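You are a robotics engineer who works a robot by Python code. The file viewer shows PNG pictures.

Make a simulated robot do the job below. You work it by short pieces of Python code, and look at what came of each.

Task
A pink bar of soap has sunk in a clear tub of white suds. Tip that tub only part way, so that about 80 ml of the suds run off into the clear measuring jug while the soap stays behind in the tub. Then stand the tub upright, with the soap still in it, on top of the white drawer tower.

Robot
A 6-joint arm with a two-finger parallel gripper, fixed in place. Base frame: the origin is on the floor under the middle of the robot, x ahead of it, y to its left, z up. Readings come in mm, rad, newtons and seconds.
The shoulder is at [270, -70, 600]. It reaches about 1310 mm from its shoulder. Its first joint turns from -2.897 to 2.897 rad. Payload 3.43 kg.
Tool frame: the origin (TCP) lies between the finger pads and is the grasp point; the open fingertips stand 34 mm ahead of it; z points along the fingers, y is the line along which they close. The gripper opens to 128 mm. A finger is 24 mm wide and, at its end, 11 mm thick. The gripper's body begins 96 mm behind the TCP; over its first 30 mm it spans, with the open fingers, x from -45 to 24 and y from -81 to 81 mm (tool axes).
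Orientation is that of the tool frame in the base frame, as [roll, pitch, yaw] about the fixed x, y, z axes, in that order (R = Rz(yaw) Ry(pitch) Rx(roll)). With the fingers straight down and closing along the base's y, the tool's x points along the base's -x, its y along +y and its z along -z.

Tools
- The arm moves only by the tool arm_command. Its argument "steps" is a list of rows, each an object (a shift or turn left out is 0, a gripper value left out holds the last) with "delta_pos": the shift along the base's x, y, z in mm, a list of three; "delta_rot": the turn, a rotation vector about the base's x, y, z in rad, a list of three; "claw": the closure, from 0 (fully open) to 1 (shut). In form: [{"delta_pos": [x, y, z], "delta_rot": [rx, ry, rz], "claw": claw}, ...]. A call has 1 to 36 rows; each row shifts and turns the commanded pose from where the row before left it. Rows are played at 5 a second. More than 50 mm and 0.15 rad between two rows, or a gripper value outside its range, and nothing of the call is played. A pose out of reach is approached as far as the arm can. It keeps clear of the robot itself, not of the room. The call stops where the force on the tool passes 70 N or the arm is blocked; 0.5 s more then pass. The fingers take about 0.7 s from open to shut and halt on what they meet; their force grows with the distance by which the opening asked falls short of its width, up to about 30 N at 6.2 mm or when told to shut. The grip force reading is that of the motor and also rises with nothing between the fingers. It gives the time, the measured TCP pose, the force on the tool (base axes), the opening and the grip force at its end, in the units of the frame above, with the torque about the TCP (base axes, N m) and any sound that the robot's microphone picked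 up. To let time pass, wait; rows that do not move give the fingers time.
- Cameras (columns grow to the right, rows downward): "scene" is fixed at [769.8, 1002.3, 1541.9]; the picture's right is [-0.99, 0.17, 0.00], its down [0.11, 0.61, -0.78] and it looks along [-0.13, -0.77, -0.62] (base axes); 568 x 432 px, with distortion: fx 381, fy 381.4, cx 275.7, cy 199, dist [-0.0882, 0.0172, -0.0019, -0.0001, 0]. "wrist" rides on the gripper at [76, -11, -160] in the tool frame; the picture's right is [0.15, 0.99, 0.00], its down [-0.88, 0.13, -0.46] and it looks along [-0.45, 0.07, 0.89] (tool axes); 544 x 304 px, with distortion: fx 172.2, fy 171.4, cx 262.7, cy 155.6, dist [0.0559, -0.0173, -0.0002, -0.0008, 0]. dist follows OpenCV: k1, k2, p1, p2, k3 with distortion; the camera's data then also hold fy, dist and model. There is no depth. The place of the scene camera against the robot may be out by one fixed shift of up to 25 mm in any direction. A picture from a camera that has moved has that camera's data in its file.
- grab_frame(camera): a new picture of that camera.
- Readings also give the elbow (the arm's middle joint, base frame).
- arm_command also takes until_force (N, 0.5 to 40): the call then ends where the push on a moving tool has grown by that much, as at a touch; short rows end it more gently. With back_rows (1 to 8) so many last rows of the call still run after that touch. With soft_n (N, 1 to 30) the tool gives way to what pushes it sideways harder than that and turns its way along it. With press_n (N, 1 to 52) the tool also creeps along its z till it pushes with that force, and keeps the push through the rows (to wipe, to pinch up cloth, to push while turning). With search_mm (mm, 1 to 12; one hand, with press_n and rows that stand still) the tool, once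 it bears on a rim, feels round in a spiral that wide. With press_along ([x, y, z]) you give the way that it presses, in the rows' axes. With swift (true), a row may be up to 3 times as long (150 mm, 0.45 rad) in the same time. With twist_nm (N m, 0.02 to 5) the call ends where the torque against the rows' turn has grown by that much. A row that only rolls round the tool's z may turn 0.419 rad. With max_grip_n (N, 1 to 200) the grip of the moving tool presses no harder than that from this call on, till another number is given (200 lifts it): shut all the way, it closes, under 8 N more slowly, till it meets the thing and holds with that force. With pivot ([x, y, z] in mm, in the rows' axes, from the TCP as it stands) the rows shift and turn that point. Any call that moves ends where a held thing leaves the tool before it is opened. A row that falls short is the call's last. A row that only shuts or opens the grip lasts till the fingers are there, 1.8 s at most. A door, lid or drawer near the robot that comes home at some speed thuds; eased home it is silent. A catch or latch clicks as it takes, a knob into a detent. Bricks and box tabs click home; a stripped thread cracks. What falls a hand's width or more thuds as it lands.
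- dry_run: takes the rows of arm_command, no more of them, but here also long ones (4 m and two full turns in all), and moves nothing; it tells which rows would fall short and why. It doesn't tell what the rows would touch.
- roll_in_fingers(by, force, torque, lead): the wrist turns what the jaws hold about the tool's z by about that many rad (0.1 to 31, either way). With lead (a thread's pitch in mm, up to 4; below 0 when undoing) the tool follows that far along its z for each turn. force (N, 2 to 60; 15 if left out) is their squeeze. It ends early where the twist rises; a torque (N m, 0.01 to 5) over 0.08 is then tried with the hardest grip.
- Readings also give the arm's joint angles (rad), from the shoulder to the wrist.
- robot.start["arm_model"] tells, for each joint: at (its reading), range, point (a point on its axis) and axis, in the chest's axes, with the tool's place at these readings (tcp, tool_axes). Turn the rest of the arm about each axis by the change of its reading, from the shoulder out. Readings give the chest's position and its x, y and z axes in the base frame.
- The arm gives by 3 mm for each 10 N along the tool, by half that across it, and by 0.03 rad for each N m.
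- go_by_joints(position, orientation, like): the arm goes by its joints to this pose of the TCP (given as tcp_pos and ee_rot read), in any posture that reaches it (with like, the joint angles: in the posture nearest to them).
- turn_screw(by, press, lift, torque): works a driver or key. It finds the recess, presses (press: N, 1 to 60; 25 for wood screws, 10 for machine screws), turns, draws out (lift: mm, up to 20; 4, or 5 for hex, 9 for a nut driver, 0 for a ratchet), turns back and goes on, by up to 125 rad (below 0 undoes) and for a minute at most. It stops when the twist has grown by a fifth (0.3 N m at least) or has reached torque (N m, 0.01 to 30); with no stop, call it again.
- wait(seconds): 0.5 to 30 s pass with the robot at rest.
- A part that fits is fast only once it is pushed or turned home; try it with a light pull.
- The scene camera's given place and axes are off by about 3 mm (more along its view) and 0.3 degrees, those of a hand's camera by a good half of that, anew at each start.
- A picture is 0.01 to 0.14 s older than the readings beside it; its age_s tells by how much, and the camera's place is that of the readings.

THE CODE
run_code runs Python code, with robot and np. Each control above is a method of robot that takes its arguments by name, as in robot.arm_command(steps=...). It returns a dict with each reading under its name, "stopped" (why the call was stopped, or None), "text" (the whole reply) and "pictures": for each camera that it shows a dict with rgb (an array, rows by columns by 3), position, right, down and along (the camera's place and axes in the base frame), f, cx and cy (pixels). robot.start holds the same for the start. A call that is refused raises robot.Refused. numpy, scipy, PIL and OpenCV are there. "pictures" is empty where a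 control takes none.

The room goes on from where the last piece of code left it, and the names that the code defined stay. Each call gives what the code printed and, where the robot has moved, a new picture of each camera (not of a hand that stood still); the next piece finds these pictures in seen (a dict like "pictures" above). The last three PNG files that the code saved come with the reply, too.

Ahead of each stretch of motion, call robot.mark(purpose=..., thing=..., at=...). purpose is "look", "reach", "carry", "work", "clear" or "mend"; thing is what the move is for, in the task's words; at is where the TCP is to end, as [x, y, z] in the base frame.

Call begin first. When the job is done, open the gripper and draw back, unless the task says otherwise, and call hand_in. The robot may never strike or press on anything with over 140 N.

Request:
begin()

```text
The code runs in /workdir/runs/start0.
time: 0.0
tcp_pos: [557.9, 248.0, 1117.8]
ee_rot: [-3.14, 0.0, 3.14]
ft_force: [1.4, -0.5, 0.5]
torque: [0.01, 0.0, 0.0]
opening: 127.9
grasp_force: 0.0
joint angles: [-0.836, -0.115, 0.0, 1.363, 0.0, 1.894, 0.836]
elbow: [257.5, -87.0, 1175.2]
chest position: [271.0, -0.5, 598.4]
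chest axes: [[1.0, -0.0002, -0.0013], [0.0002, 1.0, 0.0002], [0.0013, -0.0002, 1.0]]
at 0 s; pictures: scene, wrist
```

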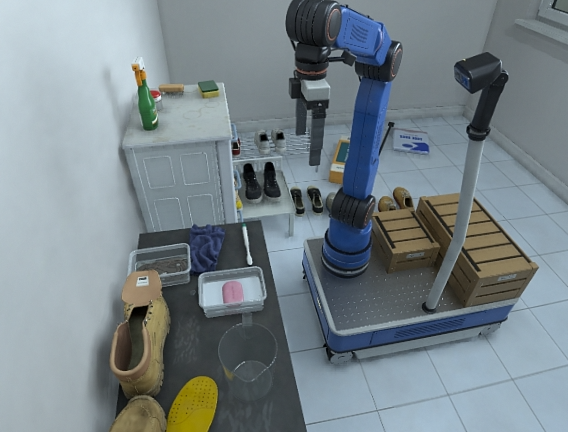

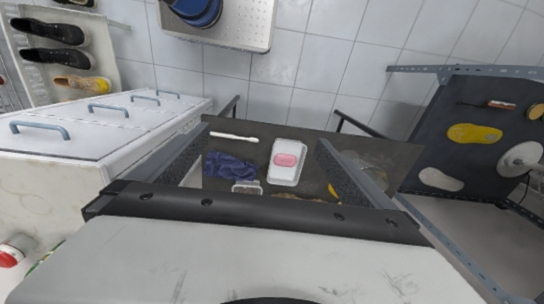

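```python
from PIL import Image
import cv2
s=robot.start
print({k:v for k,v in s.items() if k not in('pictures','text')})
for c,p in s['pictures'].items():
    print(c,{k:v for k,v in p.items() if k!='rgb'})
def up(p,name,box=None,k=3):
    im=Image.fromarray(p['rgb'])
    if box: im=im.crop(box)
    im=im.resize((im.width*k,im.height*k),Image.BICUBIC); im.save(name)
up(s['pictures']['scene'],'a.png',None,3)
up(s['pictures']['scene'],'b.png',(170,240,310,420),7)
up(s['pictures']['wrist'],'c.png',None,3)
```

```text
{'stopped': None, 'time': 0.0, 'tcp_pos': [557.9, 248.0, 1117.8], 'ee_rot': [-3.14, 0.0, 3.14], 'ft_force': [1.4, -0.5, 0.5], 'torque': [0.01, 0.0, 0.0], 'opening': 127.9, 'grasp_force': 0.0, 'joint angles': [-0.836, -0.115, 0.0, 1.363, 0.0, 1.894, 0.836], 'elbow': [257.5, -87.0, 1175.2], 'chest position': [271.0, -0.5, 598.4], 'chest axes': [[1.0, -0.0002, -0.0013], [0.0002, 1.0, 0.0002], [0.0013, -0.0002, 1.0]], 'arm_model': {'at': [-0.83549, -0.11484, 0.0, 1.36275, 0.00035, 1.89368, 0.83601], 'range': [[-2.86234, 2.86234], [-1.46608, 2.05949], [0.0, 0.0], [0.03491, 2.56563], [-2.86234, 2.86234], [-2.00713, 2.00713], [-3.00197, 3.00197]], 'point': [[-0.6, -69.9, -163.4], [-0.8, -69.9, 1.6], [-14.2, -84.5, 172.1], [-15.6, -85.4, 575.3], [74.0, 13.8, 667.5], [284.7, 247.0, 773.0], [284.8, 247.0, 703.0]], 'axis': [[0.0013, -0.0002, -1.0], [-0.7417, 0.6708, -0.0011], [0.0, 0.0, 0.0], [-0.7417, 0.6708, -0.0011], [0.6357, 0.7034, 0.318], [-0.7417, 0.6707, -0.0007], [0.0011, 0.0001, -1.0]], 'slides': [False, False, False, False, False, False, False], 'tcp': [285.0, 247.0, 522.0], 'tool_axes': [[-1.0, 0.0004, -0.0011], [0.0004, 1.0, 0.0001], [0.0011, 0.0001, -1.0]]}}
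scene {'position': array([ 769.8, 1002.3, 1541.9]), 'right': array([-0.9851,  0.172 ,  0.    ]), 'down': array([ 0.107 ,  0.6129, -0.7829]), 'along': array([-0.1347, -0.7712, -0.6222]), 'f': 381.0, 'cx': 275.7, 'cy': 199.0, 'fy': 381.4, 'dist': array([-0.0882,  0.0172, -0.0019, -0.0001,  0.    ]), 'model': 'radial', 'age_s': 0.083}
wrist {'position': array([ 483.1,  234.6, 1275.8]), 'right': array([-1.462e-01,  9.892e-01,  5.000e-04]), 'down': array([0.8816, 0.13  , 0.4537]), 'along': array([ 0.4487,  0.0666, -0.8912]), 'f': 172.2, 'cx': 262.7, 'cy': 155.6, 'fy': 171.4, 'dist': array([ 0.0559, -0.0173, -0.0002, -0.0008,  0.    ]), 'model': 'radial', 'age_s': 0.02}
at 0 s; pictures: a.png, b.png, c.png
```

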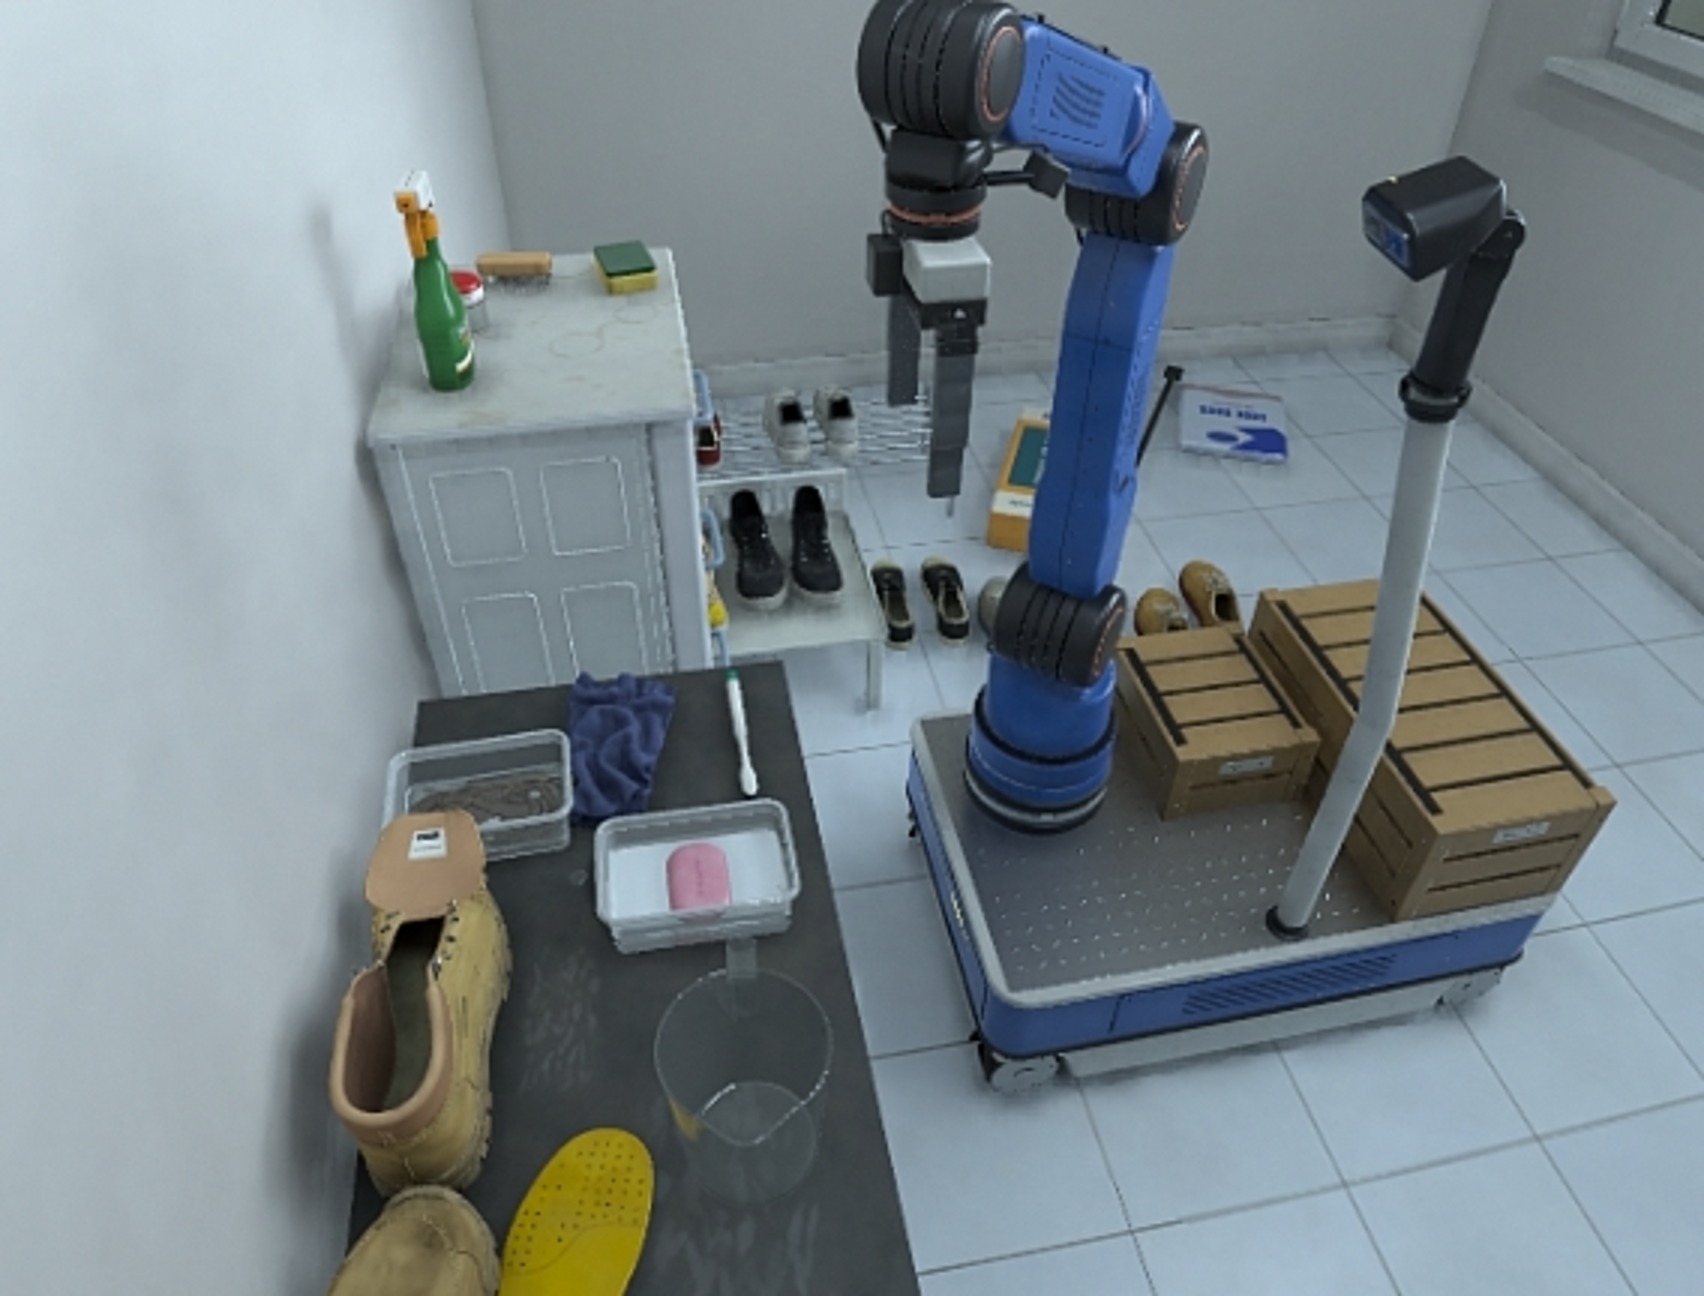

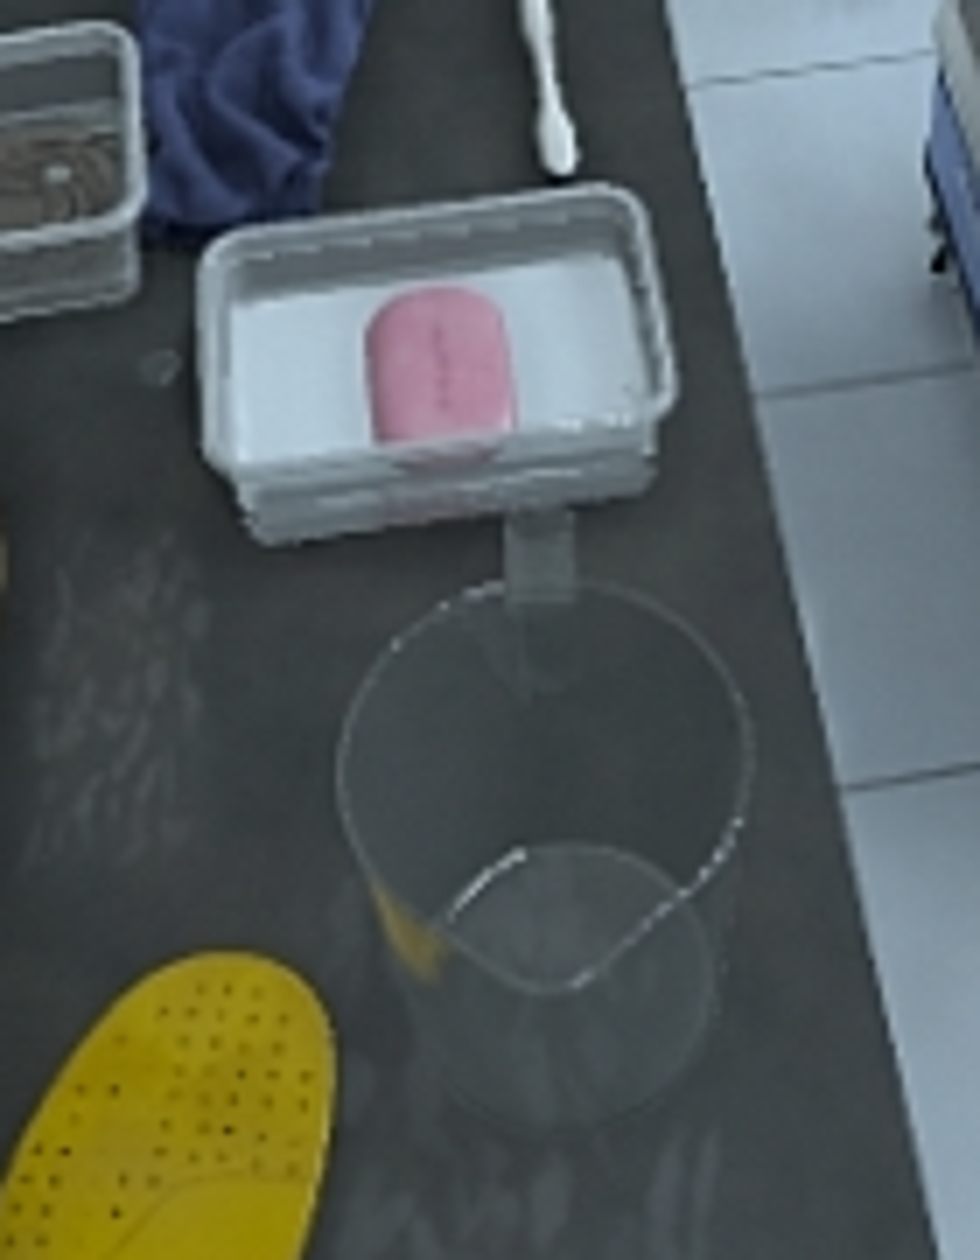

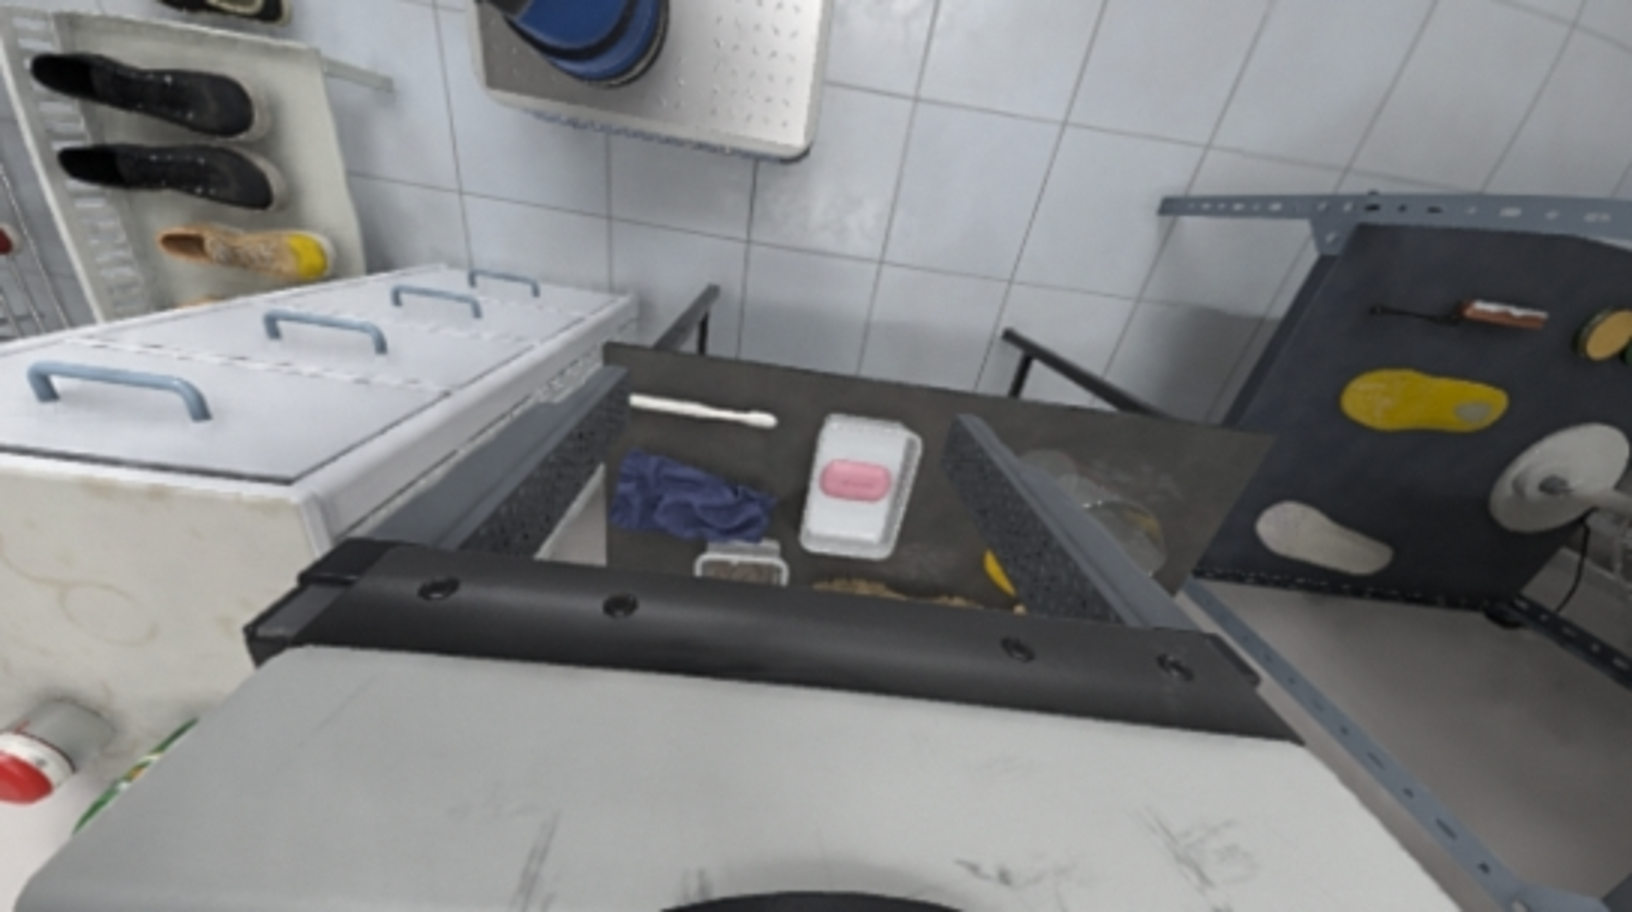

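```python
from scipy.spatial.transform import Rotation as Rot
from scipy.optimize import least_squares
def K(p): return np.array([[p['f'],0,p['cx']],[0,p['fy'],p['cy']],[0,0,1.]])
def RM(p): return np.array([p['right'],p['down'],p['along']])
def ray(p,uv):
    n=cv2.undistortPointsIter(np.array([[uv]],float),K(p),np.array(p['dist']),None,None,(3,50,1e-9))[0,0]
    d=RM(p).T@np.array([n[0],n[1],1.]); return d/np.linalg.norm(d)
def proj(p,X,off=np.zeros(3)):
    X=np.atleast_2d(np.array(X,float))
    c=(X-p['position']-off)@RM(p).T
    return cv2.projectPoints(c.reshape(-1,1,3),np.zeros(3),np.zeros(3),K(p),np.array(p['dist']))[0].reshape(-1,2)
def atz(p,uv,z,off=np.zeros(3)):
    d=ray(p,uv); o=p['position']+off; return o+d*(z-o[2])/d[2]
def tri(obs):
    A=np.zeros((3,3));b=np.zeros(3);L=[]
    for p,uv in obs:
        d=ray(p,uv);M=np.eye(3)-np.outer(d,d);A+=M;b+=M@p['position'];L.append((M,p['position']))
    X=np.linalg.solve(A,b); return X,[round(float(np.linalg.norm(M@(X-o))),1) for M,o in L]
def avg(cam,n=8):
    fs=[robot.grab_frame(camera=cam) for i in range(n)]
    ps=[f['pictures'][cam] for f in fs]
    p=dict(ps[-1]); p['rgb']=np.clip(np.mean([q['rgb'].astype(float) for q in ps],0)+.5,0,255).astype(np.uint8); return p
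from PIL import ImageDraw
def zoom(p,name,box,k=8,gam=1.0,pts=None,grid=10,lo=0,hi=255):
    a=np.clip((p['rgb'].astype(float)-lo)/(hi-lo),0,1)**gam*255
    im=Image.fromarray(a.astype(np.uint8)).crop(box); im=im.resize((im.width*k,im.height*k),Image.BICUBIC)
    d=ImageDraw.Draw(im)
    if grid:
        for u in range((box[0]//grid+1)*grid,box[2],grid):
            x=(u-box[0]+.5)*k; d.line([x,0,x,8],fill='red'); d.text((x+2,8),str(u),fill='yellow')
        for v in range((box[1]//grid+1)*grid,box[3],grid):
            y=(v-box[1]+.5)*k; d.line([0,y,8,y],fill='red'); d.text((10,y-5),str(v),fill='yellow')
    if pts is not None:
        for P,col in pts:
            for u,v in P:
                x=(u-box[0]+.5)*k;y=(v-box[1]+.5)*k; d.ellipse([x-1,y-1,x+1,y+1],fill=col)
    im.save(name)
S0=avg('scene');W0=avg('wrist')
zoom(S0,'a.png',(185,255,280,330),12)
zoom(W0,'b.png',(250,125,320,200),12)
zoom(W0,'c.png',(320,130,430,215),10,hi=170)
```

```text
at 0 s; pictures: a.png, b.png, c.png
```

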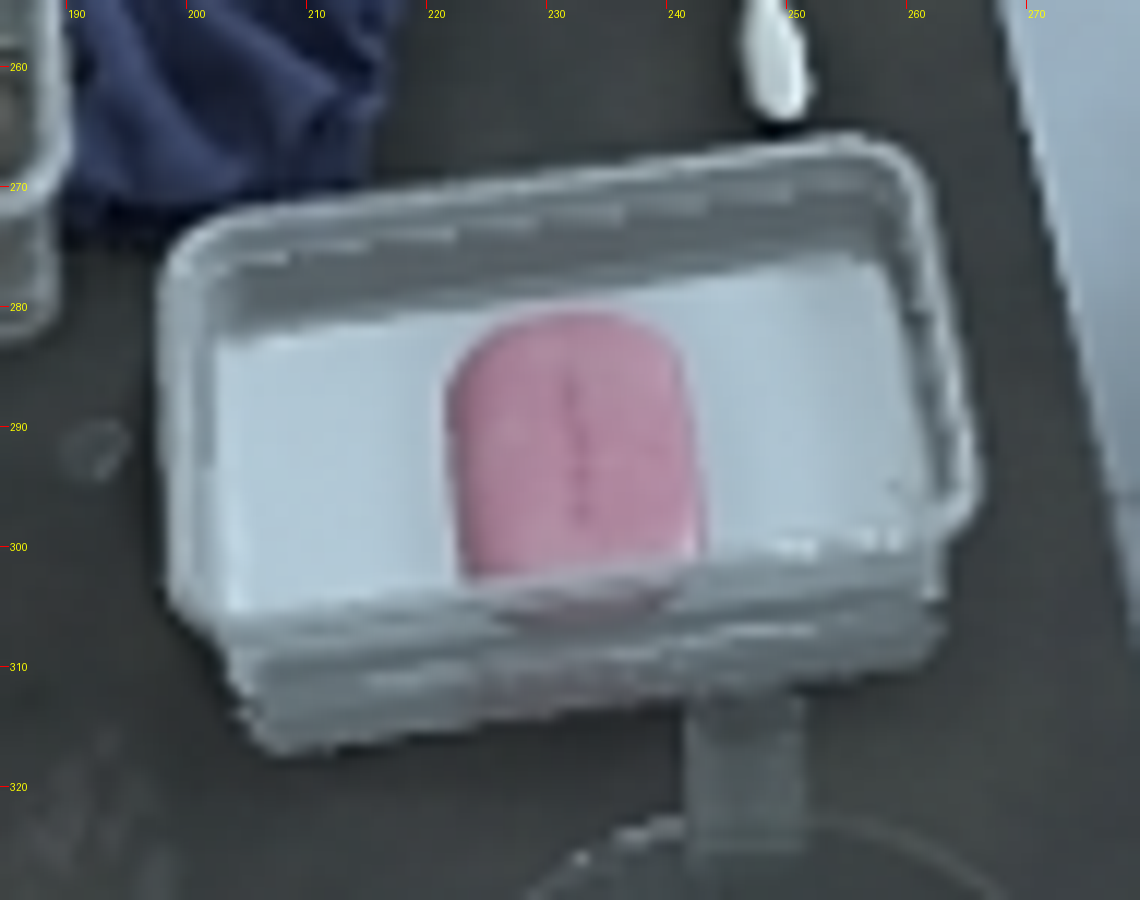

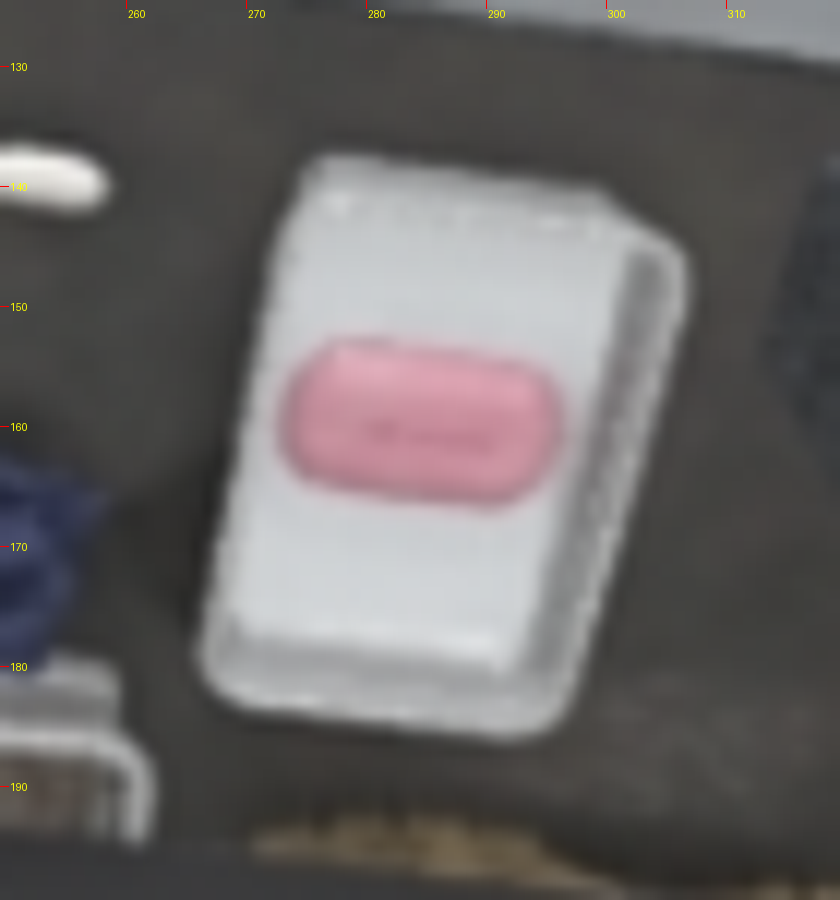

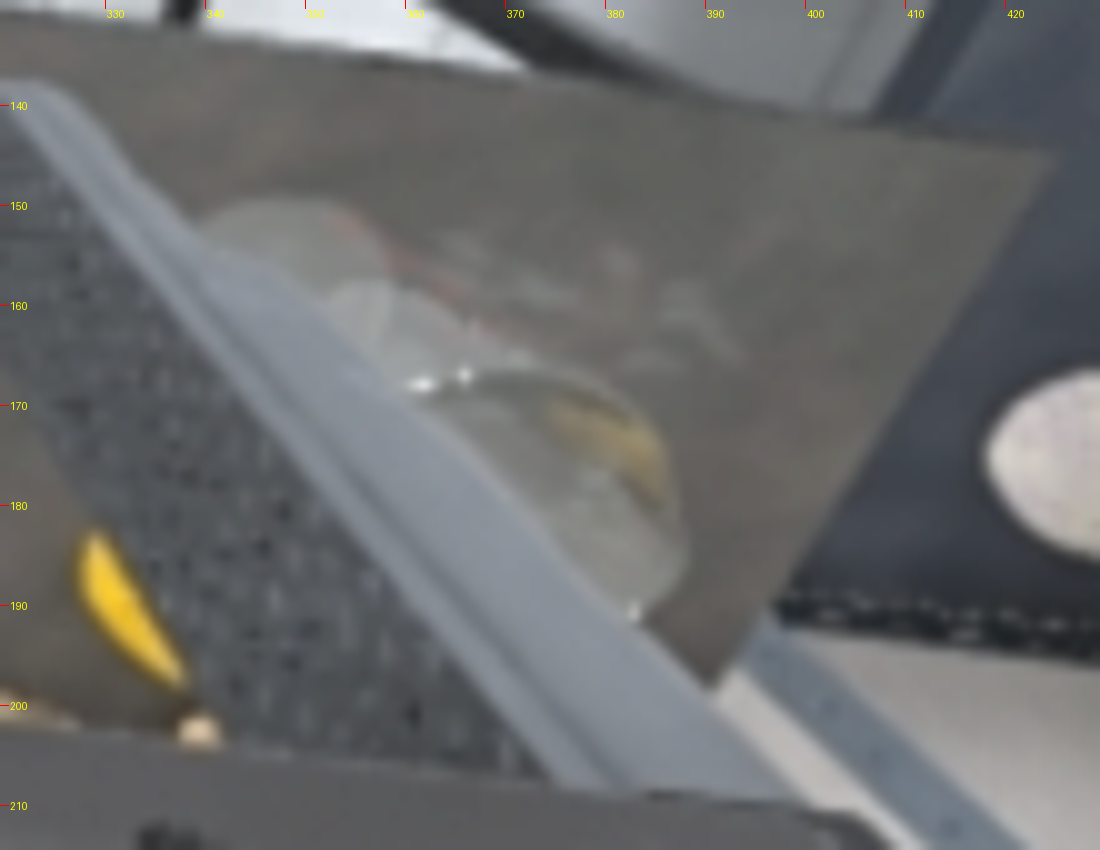

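```python
for n,a,b in [('soap',(232.3,292),(285,160.7)),('brush',(249.7,264),(258,140)),('tablecorner',(260.5,219.7),(201.2,113.8)),('tower',(231,136),(103,165)),('spout',(249,381),(388,185)),('jugbottom',(251.5,381),(347.5,157))]:
    print(n,tri([(S0,a),(W0,b)]))
T=np.array(s['tcp_pos'])
P=[T+[dx,sy*dy,-34] for dx in(-12,12) for sy in(-1,1) for dy in (64,75)]
zoom(S0,'a.png',(275,70,345,180),9,pts=[(proj(S0,P),'red')])
zoom(W0,'b.png',(170,100,370,210),6,pts=[(proj(W0,P),'red')])
zoom(S0,'c.png',(110,50,250,160),9)
```

```text
soap (array([772.82487582, 359.17220401, 721.97243552]), [1.9, 1.9])
brush (array([713.93878945, 250.91203766, 702.52539299]), [1.9, 1.9])
tablecorner (array([653.38944199,  49.46603418, 689.90456249]), [2.1, 2.1])
tower (array([724.67358211, -78.21467343, 943.96261261]), [1.9, 1.9])
spout (array([756.33568466, 663.50953933, 833.26273415]), [5.7, 5.7])
jugbottom (array([746.24883973, 595.95109119, 688.43359359]), [8.7, 8.7])
at 0 s; pictures: a.png, b.png, c.png
```

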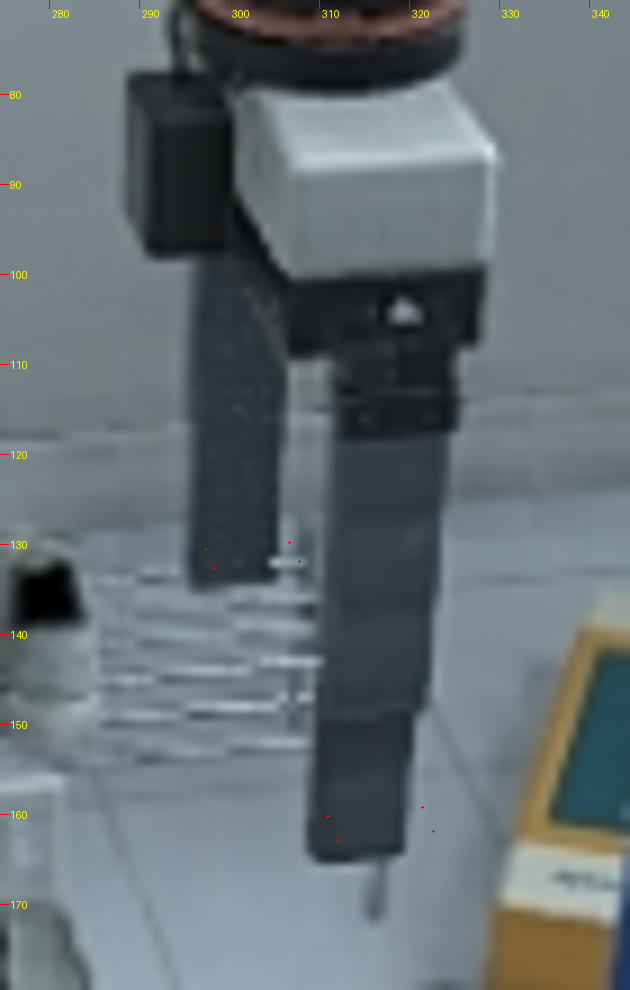

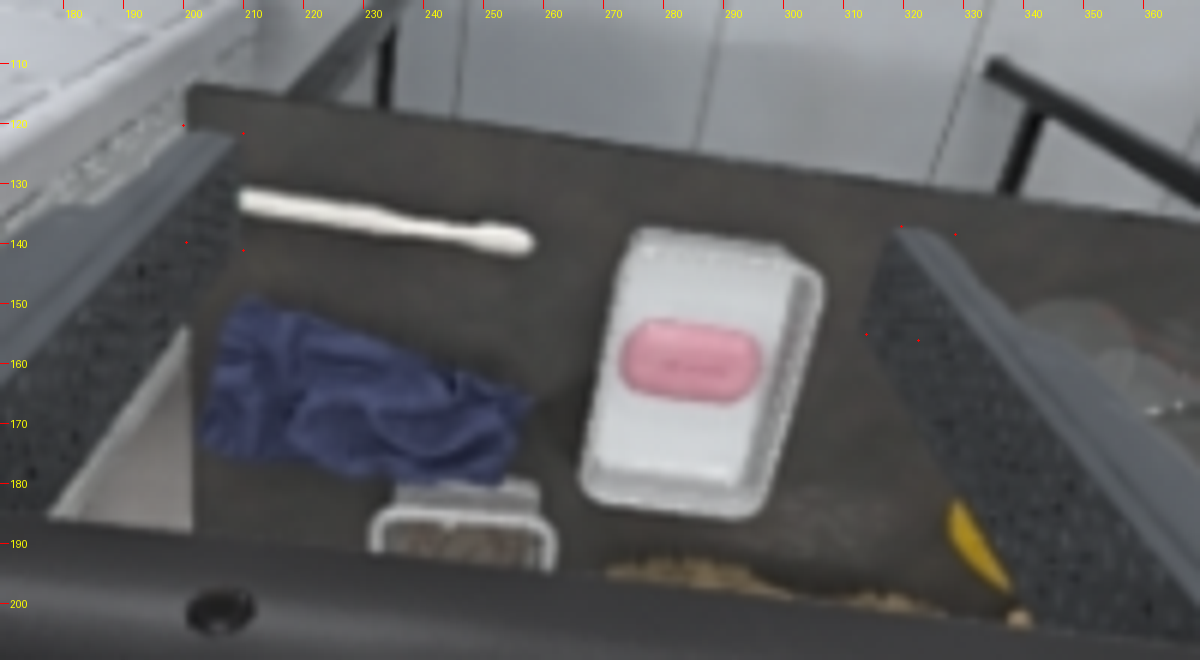

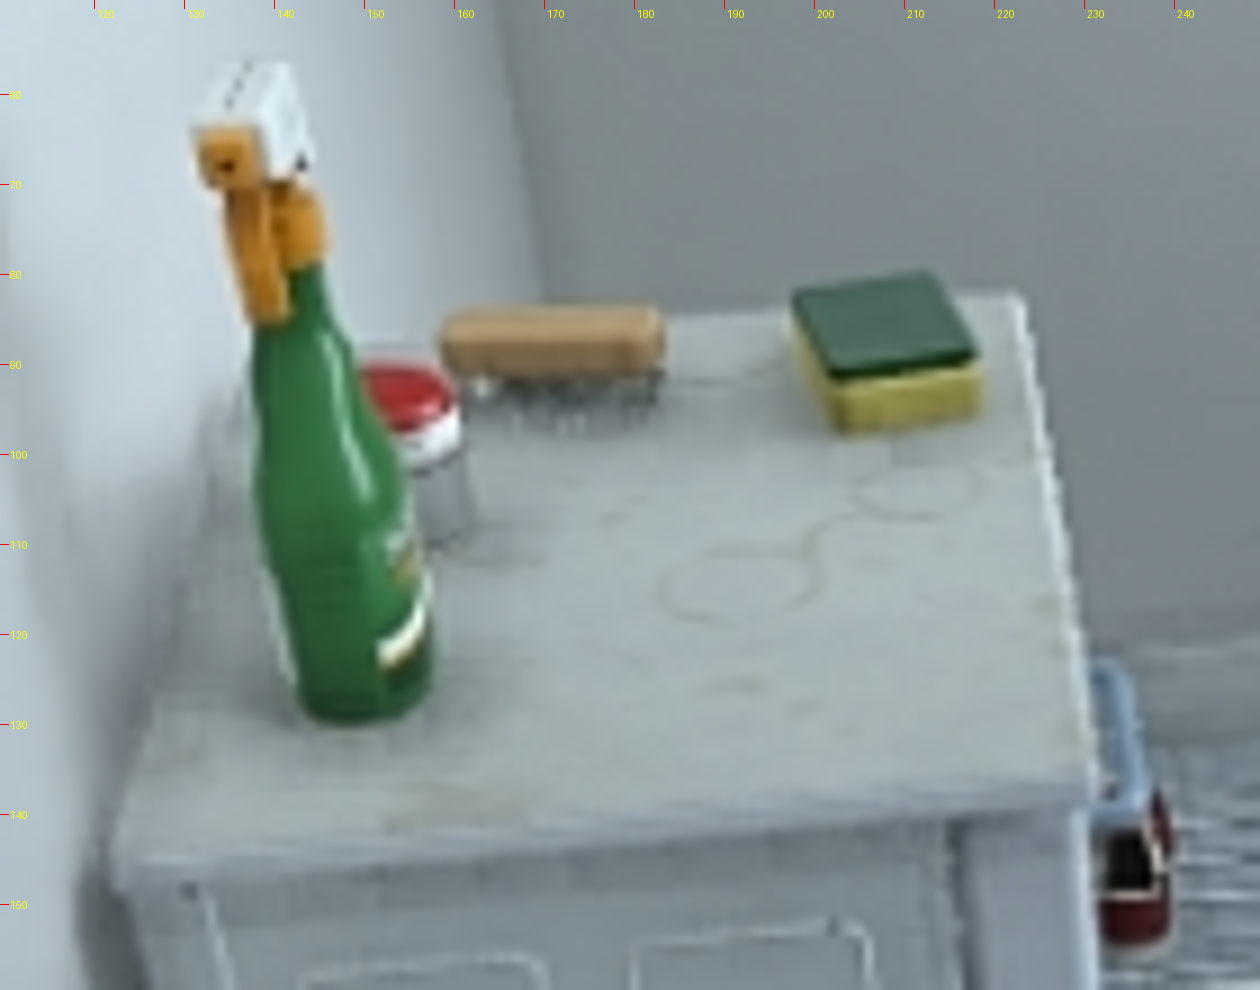

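```python
def adj(p,x):
    q=dict(p); R=Rot.from_rotvec(x[3:6]).as_matrix()
    q['position']=p['position']+x[:3]
    for k in('right','down','along'): q[k]=R@p[k]
    return q
known=[(T+[12,75,-34],(308.8,165.3)),(T+[-12,75,-34],(319.5,164.2)),(T+[12,-64,-34],(295.6,135.2)),(T+[-12,-64,-34],(305,134.3))]
M=[((232.3,292),(285,160.7)),((249.7,264),(258,140)),((260.5,219.7),(201.2,113.8)),((231,136),(103,165))]
def res(x):
    q=adj(S0,x); r=[x[:3]/13,x[3:6]/0.004]
    for X,uv in known: r.append((proj(q,X)[0]-uv)/0.6)
    for a,b in M:
        X,_=tri([(q,a),(W0,b)]); r+= [(proj(q,X)[0]-a)/0.7,(proj(W0,X)[0]-b)/0.7]
    return np.concatenate(r)
o=least_squares(res,np.zeros(6),x_scale=[1,1,1,.001,.001,.001]);xs=o.x;print(xs.round(4),o.cost)
Sa=adj(S0,xs)
for a,b in M: print(tri([(Sa,a),(W0,b)]))
for z in(735,745,755):
    print(z)
    print(' S',[atz(Sa,uv,z)[:2].round(0).tolist() for uv in [(206,271.5),(253,265.5),(197.5,281),(198.3,302),(262.5,273),(266.2,293),(207,308.5),(258,301.5)]])
    print(' W',[atz(W0,uv,z)[:2].round(0).tolist() for uv in [(266,176),(272,147),(272,184),(290,186.3),(298,181),(306.5,151)]])
zoom(S0,'a.png',(205,300,295,410),10,lo=30,hi=140)
```

```text
[-7.1339e+00 -5.4951e+00  2.9765e+00  1.1000e-03  1.2000e-03 -1.0000e-03] 2.2411122275614574
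(array([766.01257591, 358.01377015, 730.622769  ]), [0.3, 0.3])
(array([707.60873864, 251.61408517, 712.48621343]), [0.5, 0.5])
(array([647.60275102,  54.68269574, 702.38894368]), [0.3, 0.3])
(array([716.64500865, -67.88502158, 954.53406906]), [1.5, 1.5])
735
 S [[831.0, 279.0], [700.0, 279.0], [855.0, 309.0], [855.0, 379.0], [678.0, 311.0], [678.0, 380.0], [834.0, 403.0], [703.0, 403.0]]
 W [[839.0, 300.0], [718.0, 302.0], [872.0, 328.0], [872.0, 399.0], [843.0, 424.0], [715.0, 423.0]]
745
 S [[831.0, 288.0], [701.0, 288.0], [854.0, 318.0], [854.0, 387.0], [679.0, 319.0], [679.0, 387.0], [833.0, 410.0], [704.0, 410.0]]
 W [[832.0, 299.0], [713.0, 301.0], [865.0, 327.0], [865.0, 396.0], [837.0, 420.0], [711.0, 419.0]]
755
 S [[830.0, 297.0], [702.0, 297.0], [853.0, 326.0], [853.0, 395.0], [680.0, 328.0], [681.0, 395.0], [832.0, 418.0], [705.0, 418.0]]
 W [[826.0, 297.0], [709.0, 299.0], [857.0, 325.0], [858.0, 393.0], [830.0, 417.0], [707.0, 416.0]]
at 0 s; pictures: a.png
```

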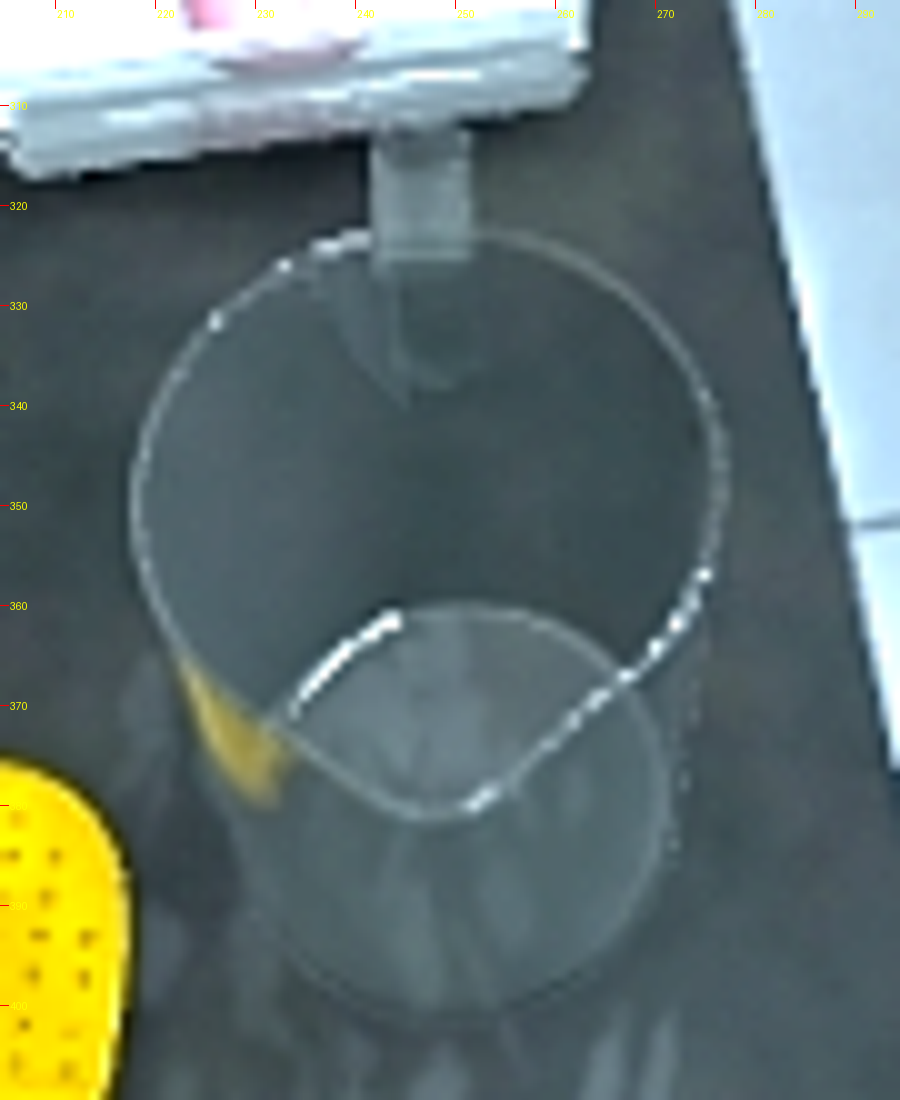

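```python
def fitc(P):
    P=np.array(P)[:,:2];o=least_squares(lambda x:np.linalg.norm(P-x[:2],axis=1)-x[2],[*P.mean(0),50]);return o.x.round(1),o.fun.std().round(2)
rimS=[(226,331.5),(233,326),(240,323.3),(255,323),(265,327.5),(273,336),(276.5,347),(275,357),(272,362),(218,349),(220.5,339),(219.5,358)]
botS=[(251,359.7),(260,361.5),(267,367),(271.3,378),(268,390),(260,398.5),(250,401),(238,398),(230,389),(228.5,381),(235,368.5),(243,361.5)]
print('bot',fitc([atz(Sa,uv,703) for uv in botS]))
for z in(820,835,850,865): print(z,fitc([atz(Sa,uv,z) for uv in rimS]),atz(Sa,(246,312),z).round(0))
print('tower',[atz(Sa,uv,953).round(0).tolist() for uv in[(231,136),(122,145),(222.5,82),(150,129.5),(157.5,123),(210,97.5),(160,108)]])
for z in (800,850,880): print('boot',z,[atz(Sa,uv,z).round(0).tolist() for uv in[(157,271),(162,290),(149,350),(150,330)]])
print('boot sole',[atz(Sa,uv,705).round(0).tolist() for uv in[(170,325),(163,380)]])
r=robot.grab_frame(camera='scene');print({k:v for k,v in r.items() if k!='pictures'})
R0=np.diag([-1.,1,-1])
def Rof(r): return Rot.from_euler('xyz',r['ee_rot']).as_matrix()
def dry(poses,p0,Rs):
    rows=[];p=np.array(p0,float);R=Rs
    for q,Q in poses:
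        rows.append(dict(delta_pos=(np.array(q)-p).tolist(),delta_rot=Rot.from_matrix(Q@R.T).as_rotvec().tolist()));p=np.array(q,float);R=Q
    return robot.dry_run(steps=rows)['text']
def rv(v): return Rot.from_rotvec(v).as_matrix()
def tilt(az,th): a=np.radians(az);return rv(np.radians(th)*np.array([-np.sin(a),np.cos(a),0]))
Rz=lambda d:rv([0,0,np.radians(d)])
print(dry([((762,357,830),R0),((762,357,750),R0),((762,380,920),R0),((770,500,925),Rz(-45)@R0),((770,520,950),tilt(115,45)@Rz(-45)@R0),((770,500,930),Rz(-45)@R0),((820,0,1070),R0),((830,-190,1003),R0)],T,R0))
```

```text
bot (array([748.3, 589.9,  48. ]), np.float64(1.07))
820 (array([747.8, 576.6,  60.6]), np.float64(0.5)) [740. 489. 820.]
835 (array([748.1, 585.3,  59.3]), np.float64(0.49)) [741. 500. 835.]
850 (array([748.4, 593.9,  58.1]), np.float64(0.48)) [741. 510. 850.]
865 (array([748.7, 602.6,  56.8]), np.float64(0.47)) [741. 521. 865.]
tower [[717.0, -73.0, 953.0], [1054.0, -79.0, 953.0], [715.0, -532.0, 953.0], [976.0, -165.0, 953.0], [955.0, -208.0, 953.0], [772.0, -385.0, 953.0], [954.0, -326.0, 953.0]]
boot 800 [[950.0, 315.0, 800.0], [935.0, 379.0, 800.0], [955.0, 538.0, 800.0], [956.0, 488.0, 800.0]]
boot 850 [[938.0, 361.0, 850.0], [923.0, 421.0, 850.0], [942.0, 569.0, 850.0], [943.0, 523.0, 850.0]]
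boot 880 [[930.0, 388.0, 880.0], [916.0, 445.0, 880.0], [934.0, 587.0, 880.0], [935.0, 543.0, 880.0]]
boot sole [[931.0, 417.0, 705.0], [943.0, 561.0, 705.0]]
{'stopped': None, 'text': 'taken', 'taken': ''}
would fall short: row 5 (row 5: joint 5 at its end (1 is at the shoulder); short by 7.0 mm and 0.14 rad; another posture of the arm reaches the last pose)
at 0 s; pictures: scene, wrist
```

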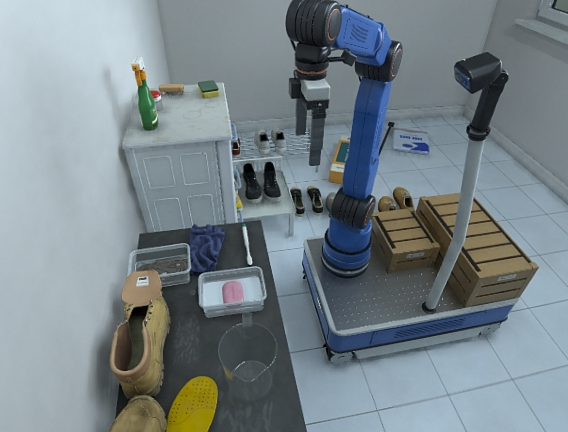

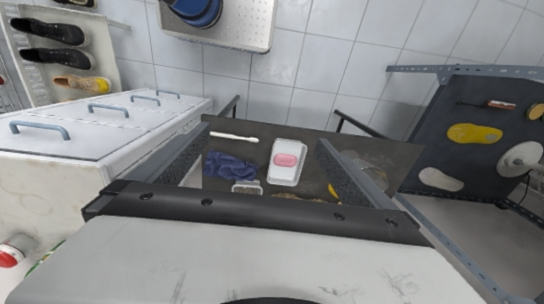

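```python
print(dry([((762,357,830),R0),((762,357,750),R0),((762,380,920),R0),((820,535,925),R0),((810,545,950),tilt(160,50)@R0),((820,535,925),R0),((820,0,1070),R0),((830,-190,1003),R0)],T,R0))
cmdp=T.copy();cmdR=Rof(s)
def show(r): print({k:r[k] for k in r if k not in('pictures','text','chest position','chest axes','arm_model')})
def send(poses,claw=None,**kw):
    global cmdp,cmdR,last
    rows=[];p=cmdp.copy();R=cmdR
    for i,(q,Q) in enumerate(poses):
        row=dict(delta_pos=(np.array(q)-p).tolist(),delta_rot=Rot.from_matrix(Q@R.T).as_rotvec().tolist())
        if claw is not None: row['claw']=float(claw[i]) if hasattr(claw,'__len__') else claw
        rows.append(row);p=np.array(q,float);R=Q
    r=robot.arm_command(steps=rows,**kw);last=r
    if r['stopped']: cmdp=np.array(r['tcp_pos']);cmdR=Rof(r)
    else: cmdp=p;cmdR=R
    show(r);return r
def ease(t): return t*t*(3-2*t)
def mj(t): return t**3*(10-15*t+6*t*t)
def line(q,Q,n,f=ease):
    w=Rot.from_matrix(Q@cmdR.T).as_rotvec()
    return [(cmdp+(np.array(q)-cmdp)*f(i/n),rv(w*f(i/n))@cmdR) for i in range(1,n+1)]
robot.mark(purpose='reach',thing='clear tub of suds',at=[762,357.5,825])
r=send(line((762,357.5,825),R0,13),claw=0)
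```

```text
every row is in reach
{'stopped': None, 'time': 3.9, 'tcp_pos': [759.1, 357.8, 826.6], 'ee_rot': [-3.14, 0.0, 3.14], 'ft_force': [0.1, -0.6, 0.3], 'torque': [0.02, 0.0, 0.01], 'opening': 127.9, 'grasp_force': 0.2, 'joint angles': [-0.717, 0.209, 0.0, 1.595, 0.002, 1.337, 0.719], 'elbow': [393.1, 35.5, 1150.9], "joints allow a turn about the tool's z of": [2.269, -3.665]}
at 4 s; pictures: scene, wrist
```

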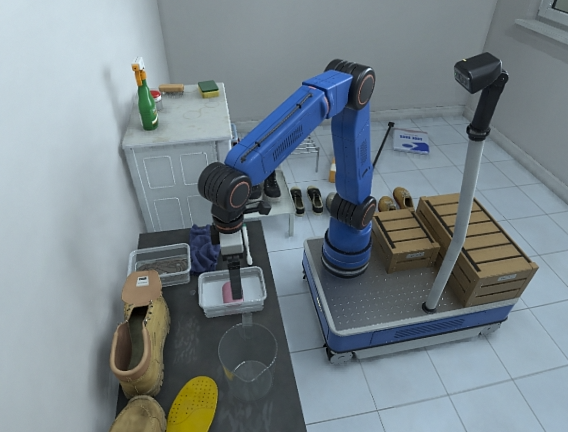

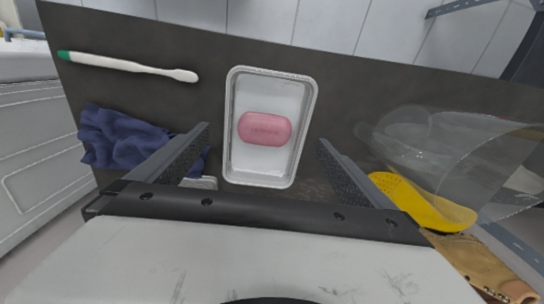

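```python
S1=avg('scene');W1=avg('wrist');r1=last
print({k:v for k,v in W1.items() if k!='rgb'})
print(last['text'])
zoom(W1,'a.png',(205,55,335,200),9)
zoom(W1,'b.png',(340,80,544,250),7,hi=200)
zoom(S1,'c.png',(185,235,280,330),12)
```

```text
{'position': array([683.9, 344.8, 985. ]), 'right': array([-1.433e-01,  9.897e-01,  9.000e-04]), 'down': array([0.8823, 0.1273, 0.4531]), 'along': array([ 0.4484,  0.0658, -0.8915]), 'f': 172.2, 'cx': 262.7, 'cy': 155.6, 'fy': 171.4, 'dist': array([ 0.0559, -0.0173, -0.0002, -0.0008,  0.    ]), 'model': 'radial', 'age_s': 0.021}
time: 3.9
tcp_pos: [759.1, 357.8, 826.6]
ee_rot: [-3.14, 0.0, 3.14]
ft_force: [0.1, -0.6, 0.3]
torque: [0.02, 0.0, 0.01]
opening: 127.9
grasp_force: 0.2
joint angles: [-0.717, 0.209, 0.0, 1.595, 0.002, 1.337, 0.719]
elbow: [393.1, 35.5, 1150.9]
joints allow a turn about the tool's z of: [2.269, -3.665]
chest position: [271.2, -0.0, 598.4]
chest axes: [[1.0, 0.0, -0.0016], [0.0, 1.0, -0.0004], [0.0016, 0.0004, 1.0]]
at 4 s; pictures: a.png, b.png, c.png
```

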